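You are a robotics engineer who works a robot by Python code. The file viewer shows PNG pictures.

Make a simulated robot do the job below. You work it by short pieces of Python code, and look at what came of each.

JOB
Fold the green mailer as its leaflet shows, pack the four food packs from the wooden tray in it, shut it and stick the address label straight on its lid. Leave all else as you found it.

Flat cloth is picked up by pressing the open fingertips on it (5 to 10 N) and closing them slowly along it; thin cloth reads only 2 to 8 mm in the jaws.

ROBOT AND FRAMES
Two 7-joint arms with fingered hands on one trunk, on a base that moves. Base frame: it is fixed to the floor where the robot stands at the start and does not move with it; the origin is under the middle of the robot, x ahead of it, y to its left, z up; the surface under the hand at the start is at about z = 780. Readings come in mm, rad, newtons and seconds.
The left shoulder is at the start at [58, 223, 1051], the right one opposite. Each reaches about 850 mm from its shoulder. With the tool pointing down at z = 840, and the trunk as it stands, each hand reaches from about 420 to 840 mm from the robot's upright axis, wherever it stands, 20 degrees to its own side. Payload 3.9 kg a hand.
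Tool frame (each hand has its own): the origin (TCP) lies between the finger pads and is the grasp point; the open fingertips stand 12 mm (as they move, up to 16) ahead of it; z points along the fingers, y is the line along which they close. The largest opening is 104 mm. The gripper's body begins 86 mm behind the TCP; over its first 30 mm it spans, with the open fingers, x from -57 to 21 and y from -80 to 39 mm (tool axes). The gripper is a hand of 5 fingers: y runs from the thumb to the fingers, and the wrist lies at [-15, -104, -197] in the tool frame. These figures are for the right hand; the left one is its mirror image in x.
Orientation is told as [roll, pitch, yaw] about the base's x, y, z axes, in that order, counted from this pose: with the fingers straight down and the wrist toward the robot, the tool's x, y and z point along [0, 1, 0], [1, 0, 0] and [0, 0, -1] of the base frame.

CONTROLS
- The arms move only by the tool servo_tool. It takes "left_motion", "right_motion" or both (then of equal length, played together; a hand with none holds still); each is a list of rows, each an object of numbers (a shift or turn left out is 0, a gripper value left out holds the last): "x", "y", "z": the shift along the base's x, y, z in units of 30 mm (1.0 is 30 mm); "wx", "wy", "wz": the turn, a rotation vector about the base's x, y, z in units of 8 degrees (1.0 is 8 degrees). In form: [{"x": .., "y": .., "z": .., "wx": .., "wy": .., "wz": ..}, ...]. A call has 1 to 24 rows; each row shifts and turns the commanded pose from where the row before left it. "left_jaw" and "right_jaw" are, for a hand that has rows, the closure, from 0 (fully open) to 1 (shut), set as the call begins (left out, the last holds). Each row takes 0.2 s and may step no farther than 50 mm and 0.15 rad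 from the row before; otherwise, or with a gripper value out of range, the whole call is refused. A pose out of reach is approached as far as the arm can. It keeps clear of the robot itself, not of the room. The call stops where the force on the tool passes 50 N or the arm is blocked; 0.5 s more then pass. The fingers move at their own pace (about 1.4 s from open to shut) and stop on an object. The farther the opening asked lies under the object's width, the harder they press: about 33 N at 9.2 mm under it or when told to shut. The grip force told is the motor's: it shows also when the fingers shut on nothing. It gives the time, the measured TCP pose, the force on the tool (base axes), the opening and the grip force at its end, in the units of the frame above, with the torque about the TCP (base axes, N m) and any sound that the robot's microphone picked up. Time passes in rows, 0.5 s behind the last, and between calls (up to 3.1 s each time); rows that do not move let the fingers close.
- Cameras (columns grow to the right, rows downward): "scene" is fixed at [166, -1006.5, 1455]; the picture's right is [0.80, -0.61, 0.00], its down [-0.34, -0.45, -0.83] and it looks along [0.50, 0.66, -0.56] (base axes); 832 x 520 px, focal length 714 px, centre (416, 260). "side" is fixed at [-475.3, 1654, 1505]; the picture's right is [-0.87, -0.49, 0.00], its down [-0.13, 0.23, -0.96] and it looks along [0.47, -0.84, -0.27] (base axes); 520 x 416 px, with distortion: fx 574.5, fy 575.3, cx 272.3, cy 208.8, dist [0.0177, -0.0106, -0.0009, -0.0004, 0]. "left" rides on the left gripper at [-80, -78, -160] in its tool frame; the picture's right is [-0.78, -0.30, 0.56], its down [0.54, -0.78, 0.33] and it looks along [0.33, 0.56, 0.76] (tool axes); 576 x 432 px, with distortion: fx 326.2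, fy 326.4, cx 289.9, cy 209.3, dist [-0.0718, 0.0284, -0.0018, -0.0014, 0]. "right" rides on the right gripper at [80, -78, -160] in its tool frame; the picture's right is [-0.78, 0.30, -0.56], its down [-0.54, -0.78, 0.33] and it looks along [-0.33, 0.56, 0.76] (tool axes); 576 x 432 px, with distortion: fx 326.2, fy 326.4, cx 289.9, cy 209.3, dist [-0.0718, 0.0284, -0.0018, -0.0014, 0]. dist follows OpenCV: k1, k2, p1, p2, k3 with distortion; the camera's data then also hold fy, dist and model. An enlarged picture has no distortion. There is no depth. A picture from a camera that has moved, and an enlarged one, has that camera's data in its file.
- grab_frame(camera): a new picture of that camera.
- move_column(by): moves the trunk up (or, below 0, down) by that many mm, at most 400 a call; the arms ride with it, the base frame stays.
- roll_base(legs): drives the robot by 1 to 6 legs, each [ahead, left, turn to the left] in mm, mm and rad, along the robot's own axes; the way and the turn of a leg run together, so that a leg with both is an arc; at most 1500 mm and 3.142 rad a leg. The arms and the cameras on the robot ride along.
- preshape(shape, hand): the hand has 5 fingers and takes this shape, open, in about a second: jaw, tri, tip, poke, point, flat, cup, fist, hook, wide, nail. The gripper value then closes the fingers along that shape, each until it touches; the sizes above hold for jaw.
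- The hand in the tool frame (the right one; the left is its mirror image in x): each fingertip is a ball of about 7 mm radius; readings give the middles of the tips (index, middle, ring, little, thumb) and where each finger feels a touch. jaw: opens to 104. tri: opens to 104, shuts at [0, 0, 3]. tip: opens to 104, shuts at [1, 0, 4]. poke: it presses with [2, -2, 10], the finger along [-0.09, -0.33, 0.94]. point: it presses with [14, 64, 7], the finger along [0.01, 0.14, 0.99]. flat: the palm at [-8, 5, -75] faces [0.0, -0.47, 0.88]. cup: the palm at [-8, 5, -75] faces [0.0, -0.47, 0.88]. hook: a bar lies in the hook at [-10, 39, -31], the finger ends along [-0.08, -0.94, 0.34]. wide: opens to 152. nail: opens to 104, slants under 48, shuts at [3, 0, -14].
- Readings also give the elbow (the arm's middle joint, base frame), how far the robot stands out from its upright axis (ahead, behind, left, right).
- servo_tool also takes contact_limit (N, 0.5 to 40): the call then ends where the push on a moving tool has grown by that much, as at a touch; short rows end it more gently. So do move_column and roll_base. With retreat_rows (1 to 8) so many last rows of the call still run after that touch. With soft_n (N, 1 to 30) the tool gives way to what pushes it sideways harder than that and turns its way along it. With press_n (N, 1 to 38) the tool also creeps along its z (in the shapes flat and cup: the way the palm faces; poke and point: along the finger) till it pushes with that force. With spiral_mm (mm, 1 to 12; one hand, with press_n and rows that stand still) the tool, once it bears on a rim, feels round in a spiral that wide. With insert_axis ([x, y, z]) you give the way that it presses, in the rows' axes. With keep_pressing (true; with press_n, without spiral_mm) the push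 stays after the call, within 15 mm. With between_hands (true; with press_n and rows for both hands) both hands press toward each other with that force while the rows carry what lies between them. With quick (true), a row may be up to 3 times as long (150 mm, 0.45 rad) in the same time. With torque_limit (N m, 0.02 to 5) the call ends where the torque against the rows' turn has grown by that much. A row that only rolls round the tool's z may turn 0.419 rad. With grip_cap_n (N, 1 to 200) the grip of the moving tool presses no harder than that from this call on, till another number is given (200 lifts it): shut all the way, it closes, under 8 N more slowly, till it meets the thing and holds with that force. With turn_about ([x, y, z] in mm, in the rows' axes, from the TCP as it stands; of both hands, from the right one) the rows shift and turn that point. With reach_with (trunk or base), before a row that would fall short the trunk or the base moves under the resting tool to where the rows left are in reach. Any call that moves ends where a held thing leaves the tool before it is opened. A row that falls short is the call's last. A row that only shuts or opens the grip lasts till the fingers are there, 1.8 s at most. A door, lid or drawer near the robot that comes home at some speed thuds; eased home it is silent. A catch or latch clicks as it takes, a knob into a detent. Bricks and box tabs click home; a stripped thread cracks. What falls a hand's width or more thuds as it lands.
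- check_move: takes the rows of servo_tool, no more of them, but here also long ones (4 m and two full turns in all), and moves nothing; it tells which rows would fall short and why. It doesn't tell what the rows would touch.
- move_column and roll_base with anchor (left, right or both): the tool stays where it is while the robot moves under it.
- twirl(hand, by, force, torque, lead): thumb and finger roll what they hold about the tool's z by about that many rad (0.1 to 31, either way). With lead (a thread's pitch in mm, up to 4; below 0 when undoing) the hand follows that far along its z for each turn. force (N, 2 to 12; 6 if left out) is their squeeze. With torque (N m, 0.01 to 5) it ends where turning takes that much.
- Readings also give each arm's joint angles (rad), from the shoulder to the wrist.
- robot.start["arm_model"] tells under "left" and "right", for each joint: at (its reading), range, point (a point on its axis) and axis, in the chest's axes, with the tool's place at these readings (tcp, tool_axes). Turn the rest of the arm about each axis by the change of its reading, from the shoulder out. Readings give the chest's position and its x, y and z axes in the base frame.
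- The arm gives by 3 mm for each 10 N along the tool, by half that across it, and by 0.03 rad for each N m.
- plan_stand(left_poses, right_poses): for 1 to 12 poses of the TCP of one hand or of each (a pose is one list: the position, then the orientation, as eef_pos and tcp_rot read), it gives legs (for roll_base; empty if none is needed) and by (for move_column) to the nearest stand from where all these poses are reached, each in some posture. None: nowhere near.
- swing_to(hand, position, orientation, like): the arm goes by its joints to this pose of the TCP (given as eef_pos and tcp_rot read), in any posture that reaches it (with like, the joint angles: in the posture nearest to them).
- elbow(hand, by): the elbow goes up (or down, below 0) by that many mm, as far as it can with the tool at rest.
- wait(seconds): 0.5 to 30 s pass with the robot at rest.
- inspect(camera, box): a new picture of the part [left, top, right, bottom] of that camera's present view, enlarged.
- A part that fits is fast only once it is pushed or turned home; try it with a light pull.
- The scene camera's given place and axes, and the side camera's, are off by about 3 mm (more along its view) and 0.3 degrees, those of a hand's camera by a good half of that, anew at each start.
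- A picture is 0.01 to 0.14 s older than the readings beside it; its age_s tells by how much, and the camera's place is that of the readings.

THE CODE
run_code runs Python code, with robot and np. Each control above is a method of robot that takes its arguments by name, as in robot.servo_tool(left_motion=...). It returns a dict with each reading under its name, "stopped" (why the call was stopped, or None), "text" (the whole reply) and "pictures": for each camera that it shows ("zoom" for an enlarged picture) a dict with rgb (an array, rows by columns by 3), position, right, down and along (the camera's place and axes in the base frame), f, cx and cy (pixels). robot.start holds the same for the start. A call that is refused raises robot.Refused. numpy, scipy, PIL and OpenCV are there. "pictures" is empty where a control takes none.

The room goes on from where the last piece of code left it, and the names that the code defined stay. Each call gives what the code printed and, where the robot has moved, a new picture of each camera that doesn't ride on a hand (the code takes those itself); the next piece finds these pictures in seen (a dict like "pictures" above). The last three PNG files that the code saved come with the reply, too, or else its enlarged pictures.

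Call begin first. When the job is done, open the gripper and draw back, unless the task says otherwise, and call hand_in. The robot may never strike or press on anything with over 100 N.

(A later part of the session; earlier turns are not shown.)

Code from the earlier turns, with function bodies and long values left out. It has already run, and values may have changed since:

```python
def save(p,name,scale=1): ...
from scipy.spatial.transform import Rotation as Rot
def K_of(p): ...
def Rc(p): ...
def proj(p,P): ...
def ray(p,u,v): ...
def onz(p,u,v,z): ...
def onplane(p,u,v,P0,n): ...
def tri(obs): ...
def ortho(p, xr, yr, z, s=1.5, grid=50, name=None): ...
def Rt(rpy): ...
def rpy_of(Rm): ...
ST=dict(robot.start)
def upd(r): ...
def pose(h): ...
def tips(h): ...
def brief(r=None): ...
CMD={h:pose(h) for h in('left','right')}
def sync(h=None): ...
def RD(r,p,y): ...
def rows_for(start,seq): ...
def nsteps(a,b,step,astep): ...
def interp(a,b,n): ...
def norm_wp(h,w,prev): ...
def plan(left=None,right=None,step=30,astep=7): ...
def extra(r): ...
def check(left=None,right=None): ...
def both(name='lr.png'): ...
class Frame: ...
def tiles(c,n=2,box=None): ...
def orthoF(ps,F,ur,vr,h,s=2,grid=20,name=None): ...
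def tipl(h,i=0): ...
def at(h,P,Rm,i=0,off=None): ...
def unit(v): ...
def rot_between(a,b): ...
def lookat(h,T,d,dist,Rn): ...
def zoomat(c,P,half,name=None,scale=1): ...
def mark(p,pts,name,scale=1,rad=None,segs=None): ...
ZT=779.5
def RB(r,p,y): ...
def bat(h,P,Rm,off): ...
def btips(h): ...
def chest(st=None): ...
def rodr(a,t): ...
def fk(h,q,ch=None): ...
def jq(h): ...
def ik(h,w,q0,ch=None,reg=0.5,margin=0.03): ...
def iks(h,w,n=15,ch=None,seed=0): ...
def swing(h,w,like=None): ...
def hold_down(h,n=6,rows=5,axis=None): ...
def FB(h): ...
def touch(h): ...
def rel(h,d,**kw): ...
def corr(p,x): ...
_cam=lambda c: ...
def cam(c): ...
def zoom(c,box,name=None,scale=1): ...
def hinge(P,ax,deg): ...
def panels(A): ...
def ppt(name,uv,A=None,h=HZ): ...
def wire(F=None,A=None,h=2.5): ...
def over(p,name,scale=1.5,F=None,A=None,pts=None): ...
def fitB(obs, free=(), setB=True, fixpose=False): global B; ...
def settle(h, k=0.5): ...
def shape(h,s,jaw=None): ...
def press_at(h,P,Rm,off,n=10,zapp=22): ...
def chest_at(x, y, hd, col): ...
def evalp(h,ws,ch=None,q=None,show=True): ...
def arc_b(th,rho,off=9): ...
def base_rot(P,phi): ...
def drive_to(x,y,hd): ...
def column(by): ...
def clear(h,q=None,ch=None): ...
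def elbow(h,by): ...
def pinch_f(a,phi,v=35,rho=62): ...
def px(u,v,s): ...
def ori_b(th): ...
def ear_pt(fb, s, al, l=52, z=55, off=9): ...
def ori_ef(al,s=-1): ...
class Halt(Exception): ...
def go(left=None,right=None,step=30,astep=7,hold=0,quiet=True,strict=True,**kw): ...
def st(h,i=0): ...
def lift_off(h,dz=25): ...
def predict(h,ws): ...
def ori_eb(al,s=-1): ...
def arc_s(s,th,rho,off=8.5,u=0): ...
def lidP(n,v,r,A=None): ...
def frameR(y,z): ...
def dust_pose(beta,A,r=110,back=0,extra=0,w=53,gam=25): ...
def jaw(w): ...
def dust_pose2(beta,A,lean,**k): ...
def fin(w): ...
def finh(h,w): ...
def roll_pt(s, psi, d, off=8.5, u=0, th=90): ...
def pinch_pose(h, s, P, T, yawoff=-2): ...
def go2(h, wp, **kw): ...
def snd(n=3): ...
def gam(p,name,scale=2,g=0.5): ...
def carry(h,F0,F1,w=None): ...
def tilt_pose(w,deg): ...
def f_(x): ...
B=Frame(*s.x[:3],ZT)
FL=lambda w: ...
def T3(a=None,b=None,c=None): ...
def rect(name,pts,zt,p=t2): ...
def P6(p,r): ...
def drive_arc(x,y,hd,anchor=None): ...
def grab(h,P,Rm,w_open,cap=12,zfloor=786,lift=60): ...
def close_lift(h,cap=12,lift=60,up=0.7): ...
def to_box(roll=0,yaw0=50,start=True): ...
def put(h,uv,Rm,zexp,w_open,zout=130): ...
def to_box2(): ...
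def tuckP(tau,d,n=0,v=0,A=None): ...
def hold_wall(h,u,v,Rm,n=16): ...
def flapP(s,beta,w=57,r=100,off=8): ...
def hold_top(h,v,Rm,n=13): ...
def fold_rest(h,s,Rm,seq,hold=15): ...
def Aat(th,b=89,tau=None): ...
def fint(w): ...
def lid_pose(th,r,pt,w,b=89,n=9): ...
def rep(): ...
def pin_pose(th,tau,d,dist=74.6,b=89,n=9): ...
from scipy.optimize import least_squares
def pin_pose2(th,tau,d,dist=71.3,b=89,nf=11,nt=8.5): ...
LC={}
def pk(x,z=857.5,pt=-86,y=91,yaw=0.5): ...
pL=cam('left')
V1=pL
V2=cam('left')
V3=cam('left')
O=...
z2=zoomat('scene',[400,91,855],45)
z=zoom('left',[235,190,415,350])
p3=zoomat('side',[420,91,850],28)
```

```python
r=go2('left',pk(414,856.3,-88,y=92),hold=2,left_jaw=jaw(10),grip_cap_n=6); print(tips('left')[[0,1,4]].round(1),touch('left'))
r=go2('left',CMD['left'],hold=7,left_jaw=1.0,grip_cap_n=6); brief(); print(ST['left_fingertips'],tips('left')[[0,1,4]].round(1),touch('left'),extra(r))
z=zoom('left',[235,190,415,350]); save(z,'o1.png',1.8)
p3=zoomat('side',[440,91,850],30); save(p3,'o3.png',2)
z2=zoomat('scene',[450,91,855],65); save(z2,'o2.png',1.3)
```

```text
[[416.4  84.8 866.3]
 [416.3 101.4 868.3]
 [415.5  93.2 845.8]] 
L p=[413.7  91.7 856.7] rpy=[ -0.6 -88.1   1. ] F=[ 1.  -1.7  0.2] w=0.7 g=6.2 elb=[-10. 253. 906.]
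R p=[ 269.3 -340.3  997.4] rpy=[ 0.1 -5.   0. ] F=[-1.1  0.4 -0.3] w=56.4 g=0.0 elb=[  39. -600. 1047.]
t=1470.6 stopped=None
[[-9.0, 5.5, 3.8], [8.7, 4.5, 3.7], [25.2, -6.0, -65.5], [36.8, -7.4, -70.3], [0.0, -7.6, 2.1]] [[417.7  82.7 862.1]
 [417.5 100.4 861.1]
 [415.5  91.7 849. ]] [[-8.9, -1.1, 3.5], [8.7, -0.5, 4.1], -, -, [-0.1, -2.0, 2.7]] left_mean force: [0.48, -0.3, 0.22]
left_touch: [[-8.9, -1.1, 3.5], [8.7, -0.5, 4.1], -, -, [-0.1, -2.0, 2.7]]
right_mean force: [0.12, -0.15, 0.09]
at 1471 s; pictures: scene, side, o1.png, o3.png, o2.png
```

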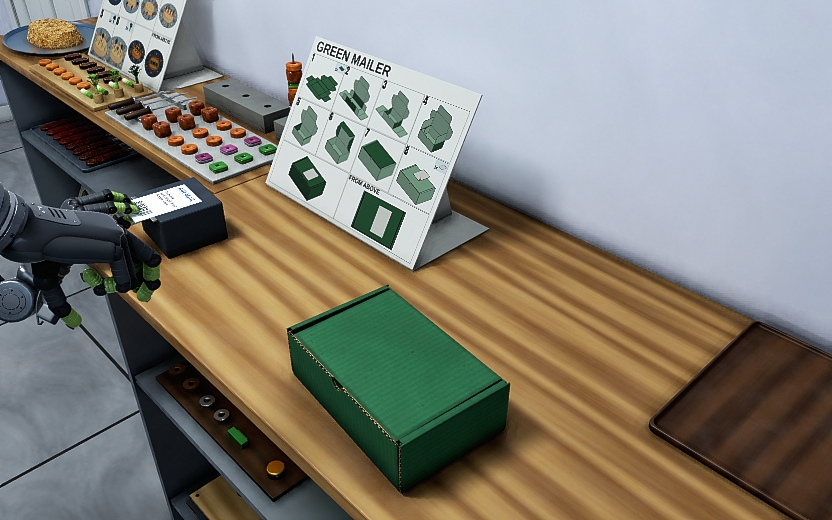

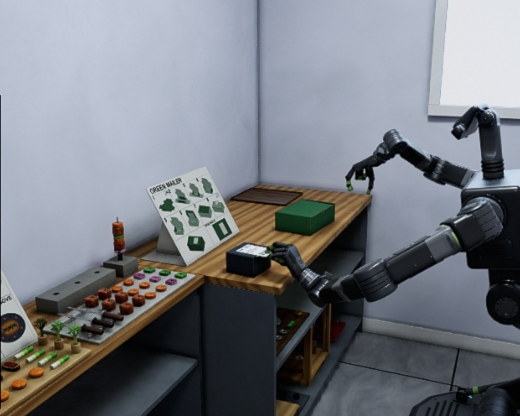

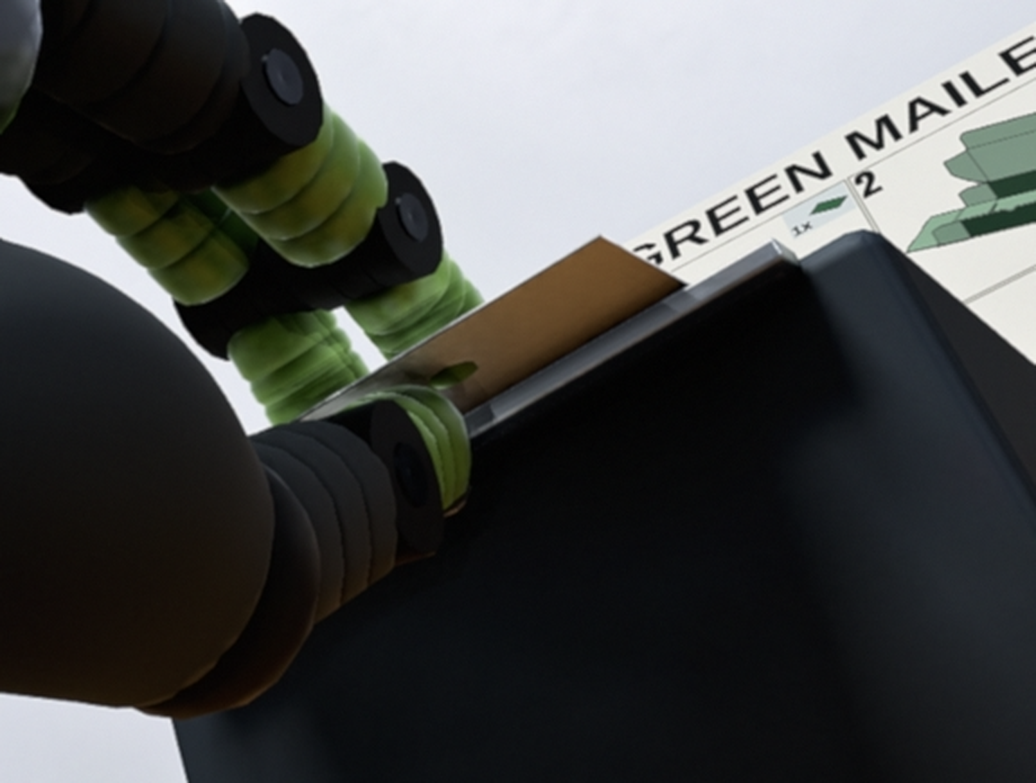

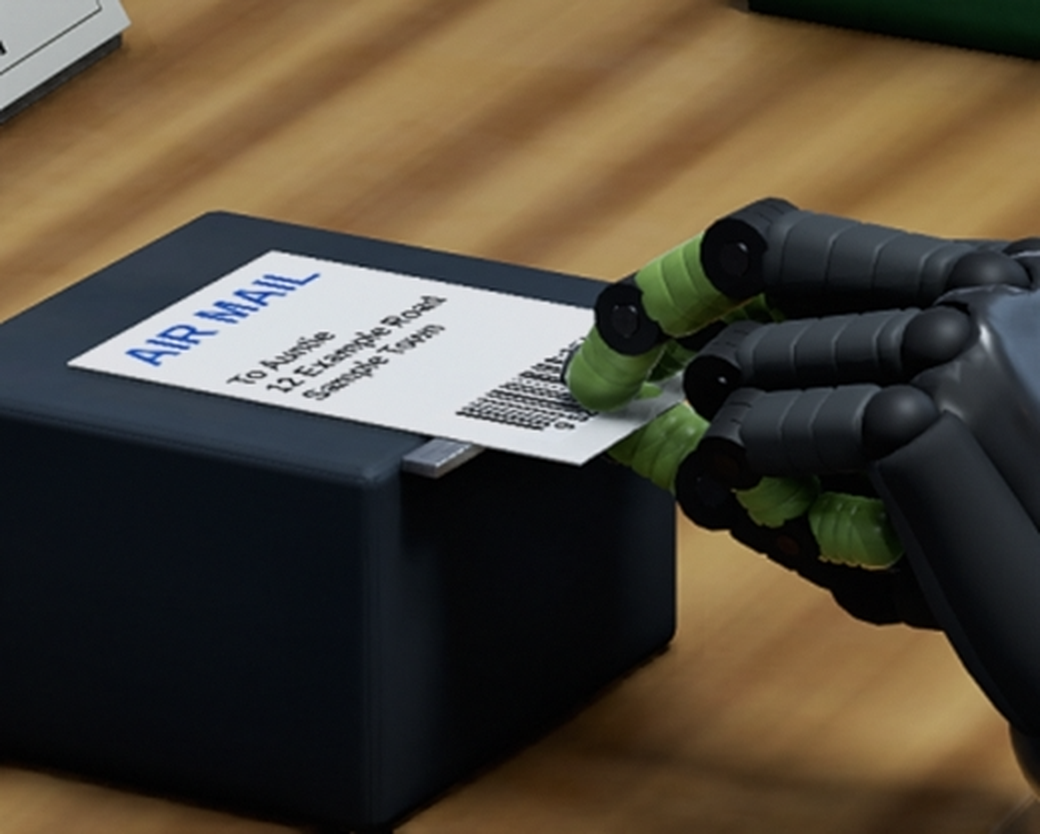

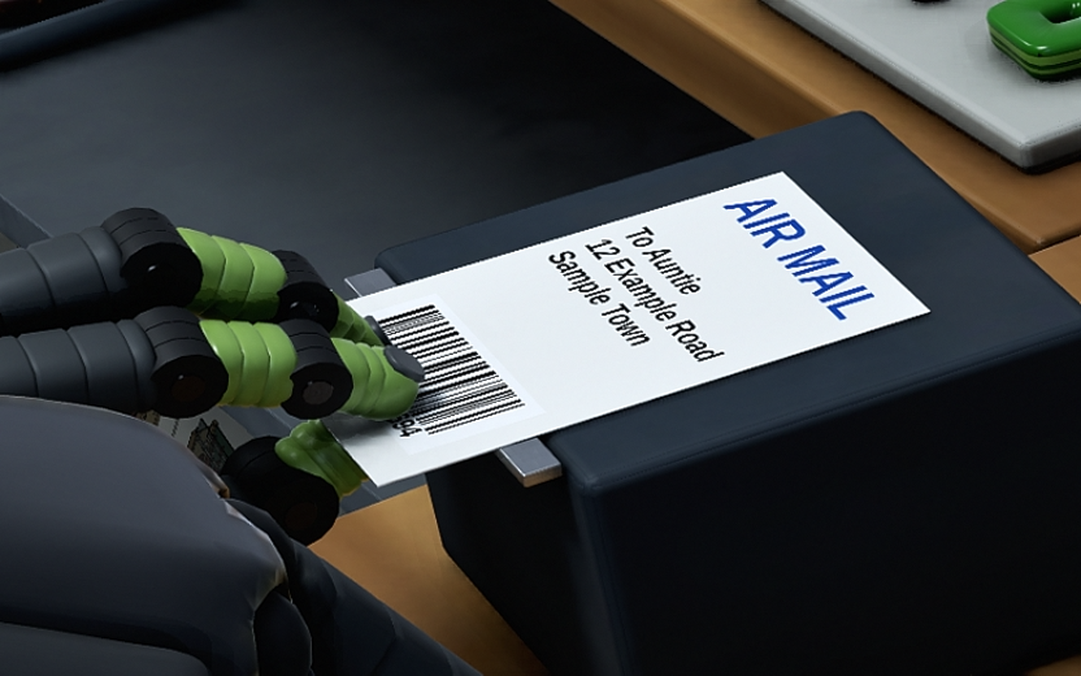

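```python
P0=CMD['left']
r=go2('left',(P0[0]+[0,0,6],P0[1]),step=1.5,hold=2,contact_limit=4); print(ST['left_wrist_force'],ST.get('left_mean force'),touch('left'),extra(r))
p3=zoomat('side',[440,91,850],30); save(p3,'o1.png',2)
r=go2('left',(P0[0]+[1,0,20],P0[1]),step=2.5,hold=2,contact_limit=4); print(ST['left_wrist_force'],ST.get('left_mean force'),touch('left'),extra(r))
p3=zoomat('side',[440,91,850],30); save(p3,'o3.png',2)
z2=zoomat('scene',[450,91,855],65); save(z2,'o2.png',1.3)
```

```text
[0.9, 0.1, 0.1] [0.29, 0.22, 0.16] [[-8.8, 0.0, 3.1], [8.9, -1.2, 3.0], -, -, [0.4, -1.2, 1.9]] left_mean force: [0.29, 0.22, 0.16]
left_touch: [[-8.8, 0.0, 3.1], [8.9, -1.2, 3.0], -, -, [0.4, -1.2, 1.9]]
right_mean force: [-0.16, -0.16, 0.12]
[0.2, -0.3, 0.7] [0.07, -0.36, 0.02] [[-9.1, 0.3, 2.7], [9.3, -1.0, 2.8], -, -, [0.2, -1.0, 3.0]] left_mean force: [0.07, -0.36, 0.02]
left_touch: [[-9.1, 0.3, 2.7], [9.3, -1.0, 2.8], -, -, [0.2, -1.0, 3.0]]
right_mean force: [-0.4, 0.37, 0.11]
at 1474 s; pictures: scene, side, o1.png, o3.png, o2.png
```

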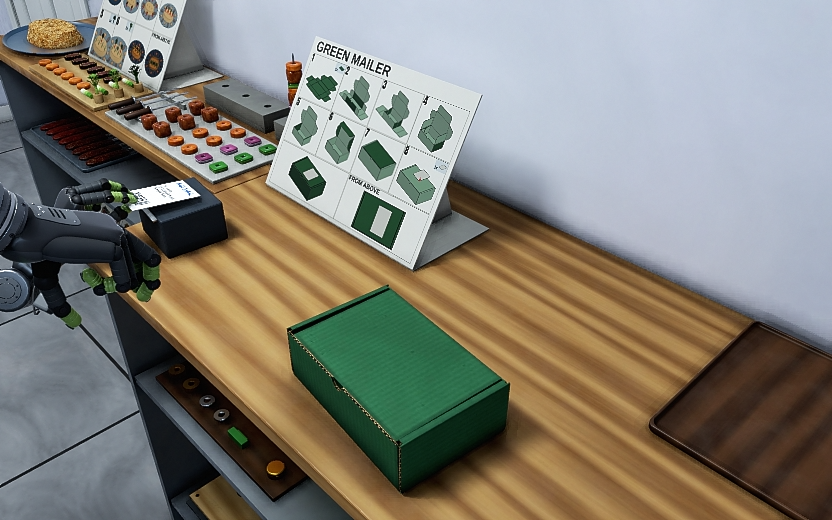

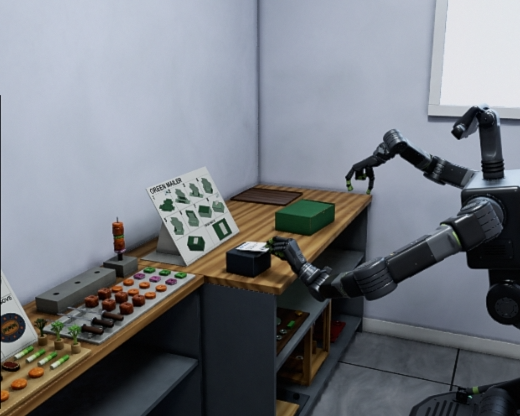

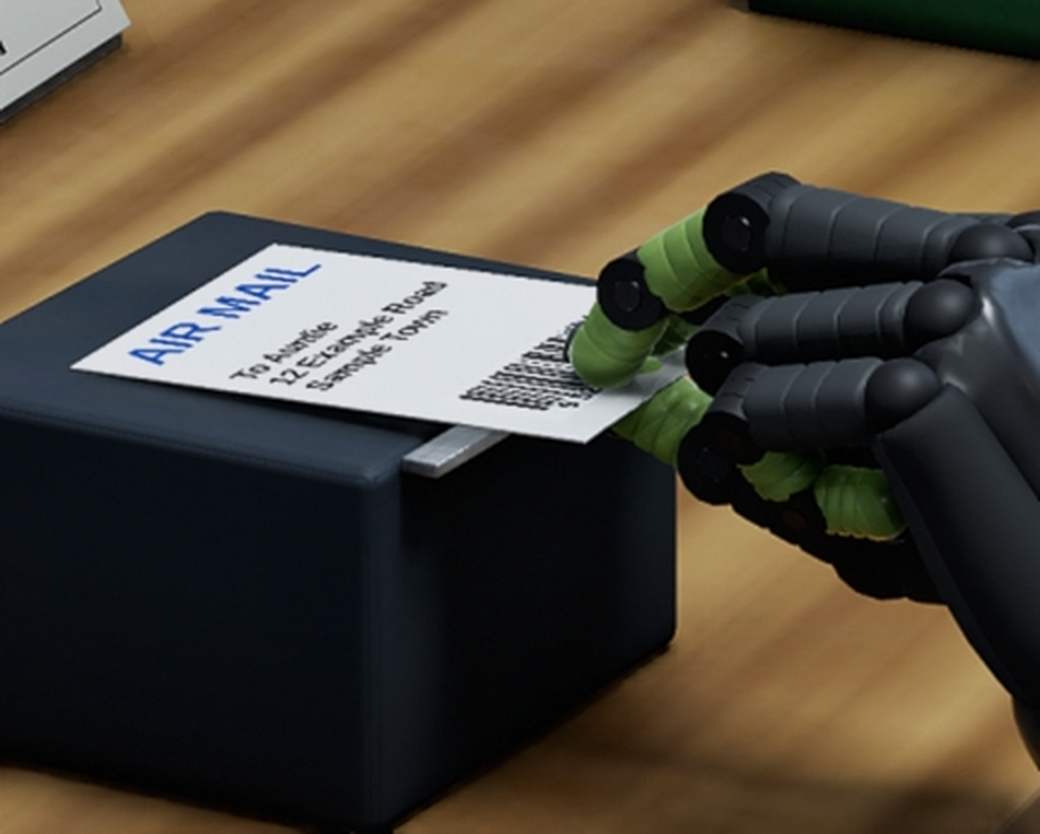

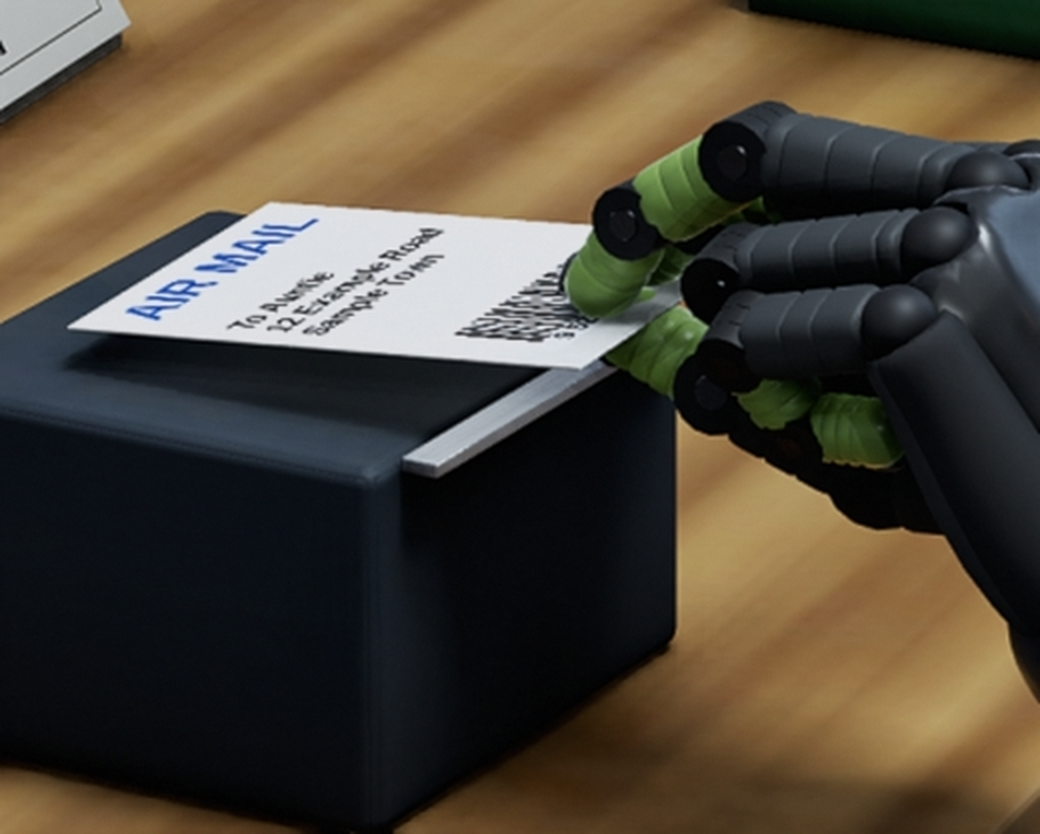

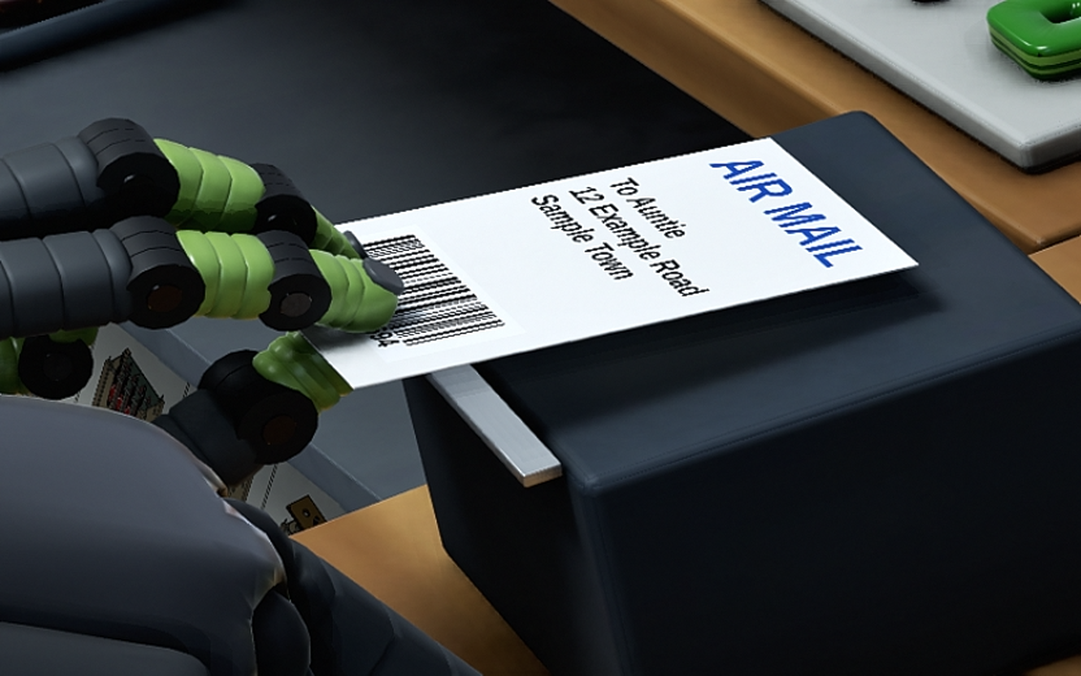

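```python
go(left=[(CMD['left'][0]+[-10,0,40],CMD['left'][1]),pk(370,990,-78,y=40)],step=12,astep=3); print(touch('left'),clear('left'))
drive_arc(-130,-520,0.05)
brief(); print(touch('left'),clear('left'),ST['left_fingertips'])
shape('right','point')
both('lr.png')
```

```text
[[-8.3, -0.4, 2.5], [8.7, -1.2, 3.3], -, -, [0.0, -0.7, 3.5]] {'label': 189, 'table': 937, 'leaflet': 506, 'wall': 1136}
base [-125.6, -522.7, 0.052] None left_touch: [[-8.3, 0.5, 3.8], [8.7, -1.2, 2.7], -, -, [0.1, -0.7, 3.2]]
   R [ 425. -691.  996.] elb [196.7, -955.4, 1046.4] {'label': 753, 'table': 937, 'leaflet': 690, 'wall': 124}
L p=[ 524.5 -312.1  989.6] rpy=[  0.8 -78.    0.3] F=[ 0.3 -0.1 -0.1] w=0.1 g=5.8 elb=[134. -59. 968.]
R p=[ 424.7 -691.3  995.7] rpy=[ 0.1 -5.   0.4] F=[0.  0.1 0. ] w=56.4 g=0.0 elb=[ 197. -955. 1046.]
t=1480.2 stopped=None
[[-8.6, -0.2, 2.5], [8.9, -0.1, 3.1], -, -, [0.4, -0.7, 2.6]] {'label': 222, 'table': 937, 'leaflet': 404, 'wall': 764} [[-9.0, 5.5, 3.8], [9.1, 4.8, 4.3], [24.4, -3.3, -65.8], [37.3, -5.3, -69.4], [0.0, -7.6, 2.1]]
right point 95.9 [[12.7, 63.3, 0.0], [-10.1, -7.7, -57.9], [-25.9, -9.9, -62.9], [-37.1, -8.5, -66.9], [18.3, 30.7, -27.2]]
at 1483 s; pictures: scene, side, lr.png
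```

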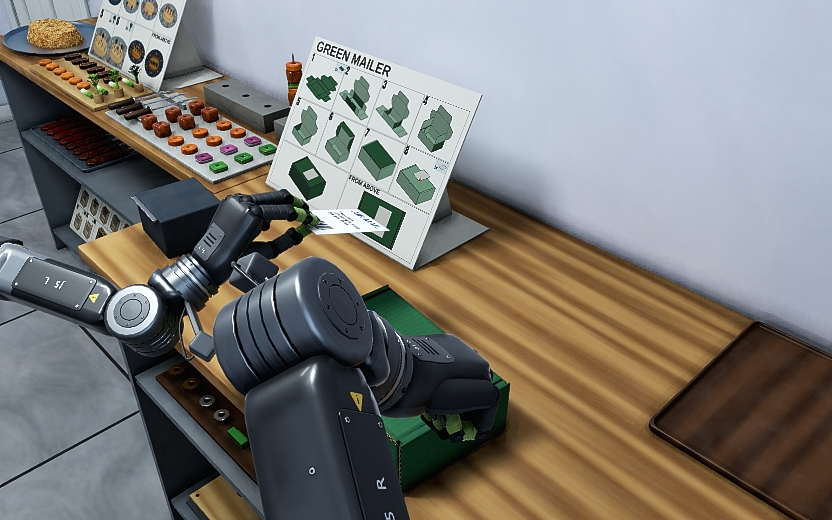

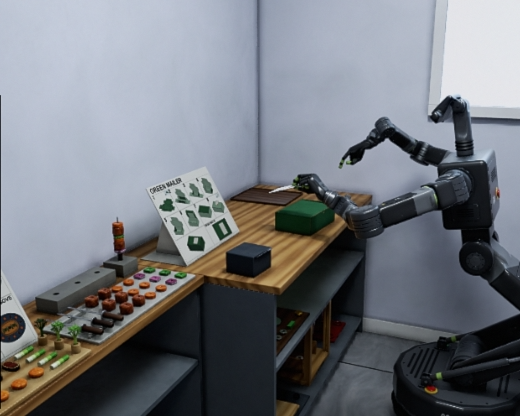

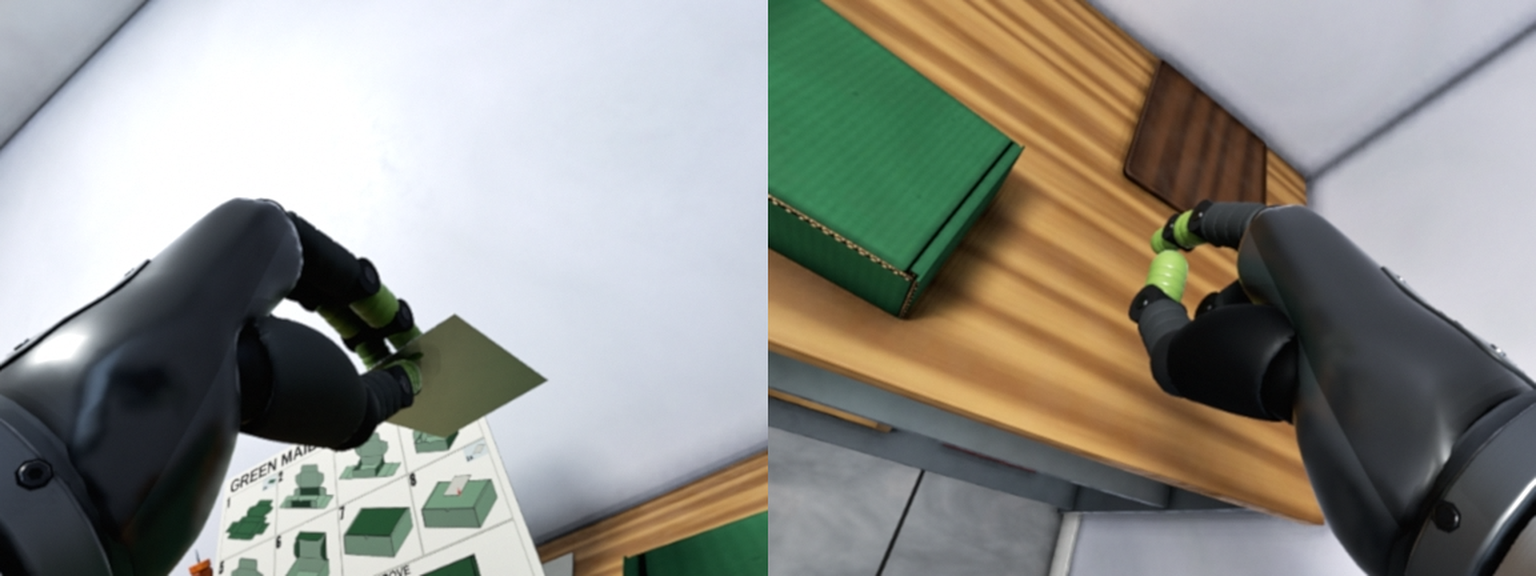

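```python
WRa=(np.array([560,-790,900.]),RD(0,-5,10))
predict('right',[WRa])
go(right=WRa,step=25); print(clear('right'))
WLa=(B.w([-45,-20,175]),RB(0,-72,0))
predict('left',[WLa])
go(left=[(B.w([-45,-20,210]),RB(0,-76,0)),WLa],step=15,astep=3); brief(); print(touch('left'),clear('left'))
pS=zoomat('scene',B.w([0,0,95]),130); save(pS,'o1.png',1.4)
pL=cam('left'); save(pL,'o2.png',2)
pD=zoomat('side',B.w([0,0,95]),42); save(pD,'o3.png',2)
```

```text
r err 0.0 marg 0.82 elb [ 186. -962. 1004.] wr [ 443. -826. 1087.] {'label': 828, 'table': 234, 'leaflet': 660, 'wall': 117}
{'label': 829, 'table': 237, 'leaflet': 661, 'wall': 117}
   l err 0.0 marg 0.62 elb [ 203. -173.  928.] wr [ 282. -465.  916.] {'label': 229, 'table': 937, 'leaflet': 462, 'wall': 603}
L p=[ 501.8 -480.9  954.1] rpy=[  0.6 -72.   -0.3] F=[-1.  0.  0.] w=0.0 g=5.8 elb=[ 204. -171.  924.]
R p=[ 559.7 -792.3  900.8] rpy=[-0.1 -5.  10. ] F=[ 0.5  0.1 -0.8] w=95.9 g=0.0 elb=[ 186. -964. 1007.]
t=1488.7 stopped=None
[[-8.9, 0.9, 2.8], [7.9, -1.6, 3.0], -, -, [0.1, -1.2, 2.4]] {'label': 229, 'table': 937, 'leaflet': 463, 'wall': 602}
at 1489 s; pictures: scene, side, o1.png, o2.png, o3.png
```

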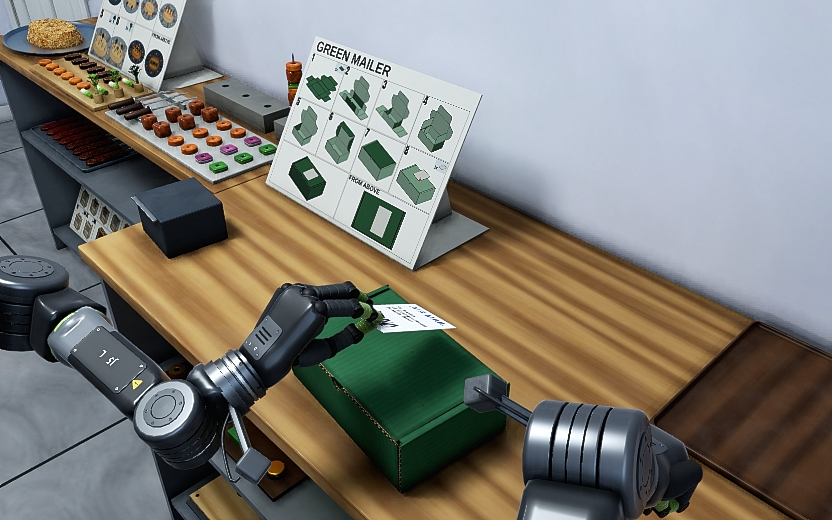

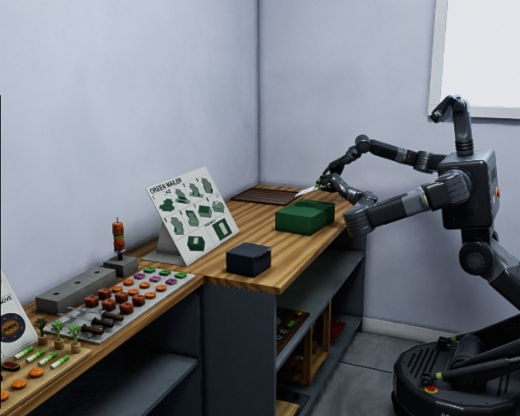

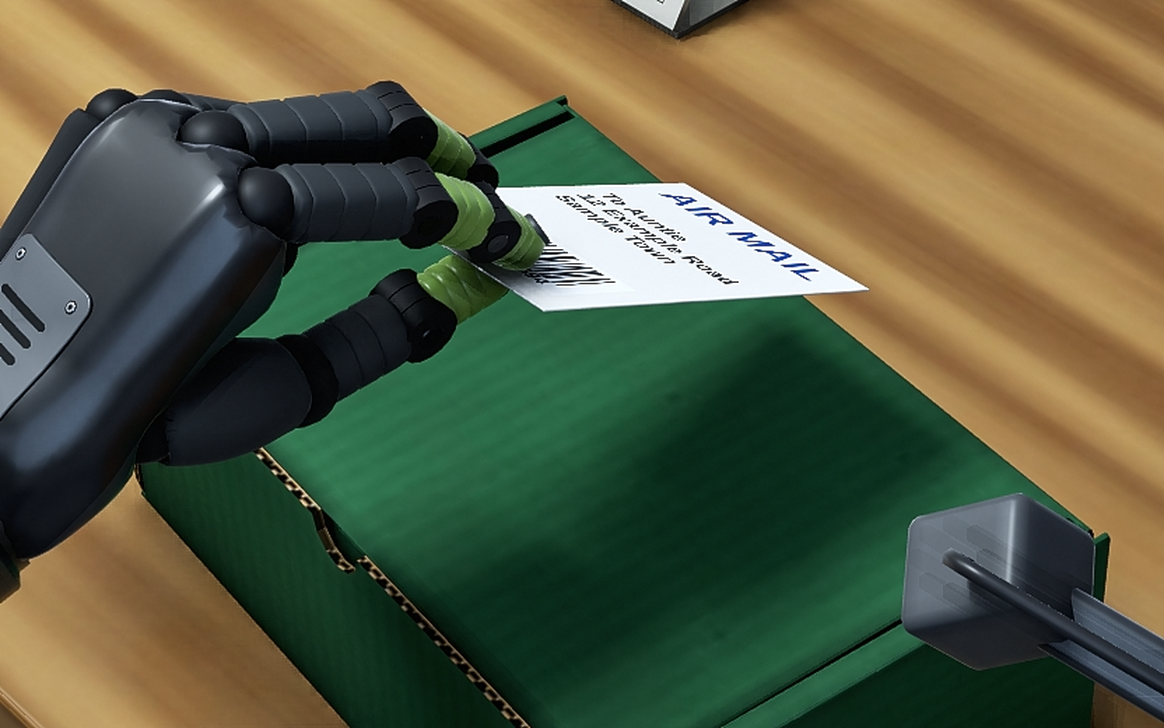

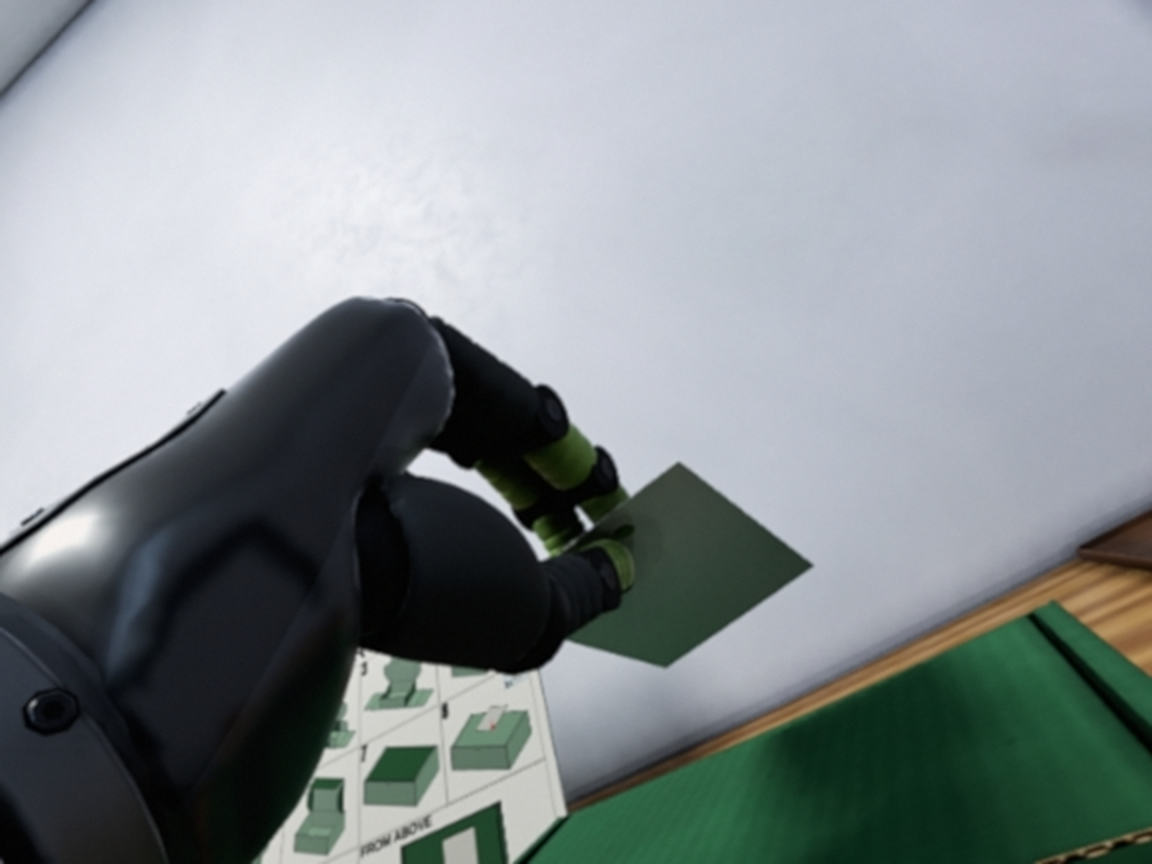

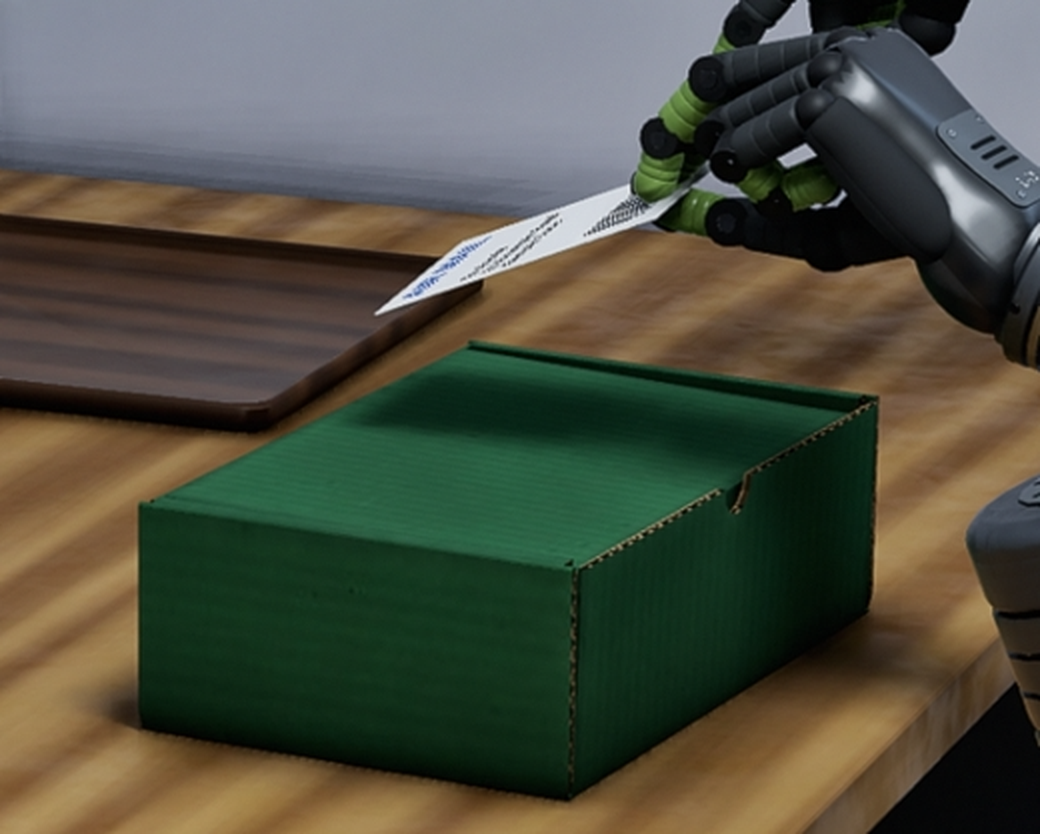

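```python
LAB={'nearL':(-57,38,0),'nearR':(-57,-38,0),'farR':(57,-38,0),'farL':(57,38,0)}
def labT(x): return B.w(x[:3]),B.R@Rot.from_euler('xyz',x[3:6],degrees=True).as_matrix()
def fitLab(obs,x0=(-5,-20,150,0,24,0),pinch=True):
    def f(x):
        o,Rm=labT(x); res=[]
        for p,k,uv,w in obs:
            P=o+Rm@np.array(LAB[k]); res+=list(w*(proj(p,P)[0]-np.array(uv))/p['f']*np.linalg.norm(p['position']-P))
        if pinch:
            c=pose('left')[0]+pose('left')[1]@np.array([0,-0.7,3]); res.append(Rm[:,2]@(c-o)*0.7)
        return np.array(res)
    s=least_squares(f,x0); o,Rm=labT(s.x)
    print('centre',s.x[:3].round(1),'roll,pitch,yaw',s.x[3:].round(2),'res',s.fun.round(1))
    print({k:B.l(o+Rm@np.array(v)).round(1).tolist() for k,v in LAB.items()})
    c=pose('left')[0]+pose('left')[1]@np.array([0,-0.7,3]); print('pinch in label',(Rm.T@(c-o)).round(1))
    return o,Rm
oS=[(pS,k,px(*uv,1.4),1) for k,uv in dict(nearR=(543,311),farR=(869,290),farL=(685,183)).items()]
oL=[(pL,k,np.array(px(*uv,2))-[0,4.5],1) for k,uv in dict(nearR=(679,461),farR=(814,565),farL=(667,667)).items()]
oD=[(pD,k,px(*uv,2),0.5) for k,uv in dict(farL=(375,315),farR=(462,243)).items()]
print('scene');fitLab(oS); print('left');fitLab(oL); print('all'); oo,Ro=fitLab(oS+oL)
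for nm,uv in (('BL',(565,96)),('BR',(1110,535))): print('scene',nm,B.l(onz(pS,*px(*uv,1.4),ZT+82)).round(1))
for nm,uv in (('BL',(139,504)),('FL',(574,570)),('FR',(878,397)),('BR',(470,342))): print('side',nm,B.l(onz(pD,*px(*uv,2),ZT+82)).round(1))
for uv in ((575,115),(1085,522)): print('lid back edge',B.l(onz(pS,*px(*uv,1.4),ZT+80)).round(1))
for uv in ((260,452),(525,725)): print('front wall top',B.l(onz(pS,*px(*uv,1.4),ZT+79.5)).round(1))
```

```text
scene
centre [ -4.2 -23.8 156.2] roll,pitch,yaw [-7.2 23.9  0.3] res [-0.1 -0.1  0.3  0.1 -0.2 -0.1  0.1]
{'nearL': [-58.4, 13.7, 175.0], 'nearR': [-54.2, -61.7, 183.6], 'farR': [50.1, -61.2, 137.5], 'farL': [45.8, 14.2, 128.8]}
pinch in label [-42.    2.9   0.1]
left
centre [ -1.5 -20.9 154.9] roll,pitch,yaw [-7.2 23.5  0.1] res [-0.  -0.1 -0.2  0.2  0.2 -0.1  0.1]
{'nearL': [-55.7, 16.7, 173.3], 'nearR': [-51.8, -58.7, 182.0], 'farR': [52.7, -58.5, 136.5], 'farL': [48.8, 16.9, 127.8]}
pinch in label [-45.   -0.1   0.2]
all
centre [ -2.9 -21.6 154.7] roll,pitch,yaw [-7.1 23.6  0.1] res [-0.4 -0.3 -0.1 -0.4 -0.2 -0.6  0.3 -0.4  0.5  0.3  0.4  0.2  0.6]
{'nearL': [-57.1, 15.9, 173.3], 'nearR': [-53.1, -59.5, 181.9], 'farR': [51.4, -59.2, 136.2], 'farL': [47.4, 16.2, 127.6]}
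pinch in label [-43.8   0.6   0.9]
scene BL [ 79.4 120.9  82. ]
scene BR [  80.3 -126.7   82. ]
side BL [ 87.9 113.6  82. ]
side FL [-74.2 113.7  82. ]
side FR [ -73.1 -138.    82. ]
side BR [  88.6 -137.5   82. ]
lid back edge [ 77.6 113.1  80. ]
lid back edge [  80.  -117.7   80. ]
front wall top [-81.   39.3  79.5]
front wall top [-79.8 -86.2  79.5]
at 1489 s; pictures: none, as the robot has not moved
```

```python
ph,Rh=pose('left'); REL=(Rh.T@(oo-ph),Rh.T@Ro)
def lab_pose(gam_,h,uf=57,v=-20.5,yaw=0.3,roll=0):
    Rl=B.R@Rot.from_euler('xyz',[roll,gam_,yaw],degrees=True).as_matrix()
    o=B.w([uf,v,80.3+h])-Rl@np.array([57,0,0.]); Rm=Rl@REL[1].T
    return (o-Rm@REL[0],Rm)
for a in ((20,30),(17,8),(17,0)):
    w=lab_pose(*a); print(B.l(w[0]).round(1),np.degrees(rpy_of(w[1])).round(1))
predict('left',[lab_pose(20,30),lab_pose(17,0)])
go(left=lab_pose(19,25),step=6,astep=2); settle('left',0.0)
r=go2('left',lab_pose(17,8),step=3,astep=1,hold=1,contact_limit=2); brief(); print(touch('left'),clear('left'))
pS=zoomat('scene',B.w([0,0,85]),130); save(pS,'o1.png',1.4)
pL=cam('left'); save(pL,'o2.png',2)
pD=zoomat('side',B.w([0,0,85]),42); save(pD,'o3.png',2)
```

```text
[-40.1 -20.5 147. ] [ 25.6 -73.9 -26.8]
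[-41.9 -20.5 119.9] [ 31.5 -76.5 -32.5]
[-41.9 -20.5 111.9] [ 31.5 -76.5 -32.5]
   l err 0.0 marg 0.7 elb [ 198. -166.  923.] wr [ 291. -451.  877.] {'label': 226, 'table': 937, 'leaflet': 446, 'wall': 616}
   l err 0.0 marg 0.67 elb [ 193. -174.  904.] wr [ 292. -451.  831.] {'label': 232, 'table': 937, 'leaflet': 440, 'wall': 616}
L p=[ 503.2 -481.1  899. ] rpy=[ 30.5 -76.6 -31.6] F=[-0.5  0.3 -0.8] w=0.0 g=6.2 elb=[ 191. -171.  905.]
R p=[ 559.8 -792.4  900.8] rpy=[-0.1 -5.  10. ] F=[-0.6  0.1 -0.4] w=95.9 g=0.0 elb=[ 187. -966. 1007.]
t=1492.1 stopped=None
[[-9.4, 1.2, 2.8], [8.2, -1.6, 3.3], -, -, [0.0, -1.3, 3.1]] {'label': 231, 'table': 937, 'leaflet': 442, 'wall': 615}
at 1492 s; pictures: scene, side, o1.png, o2.png, o3.png
```

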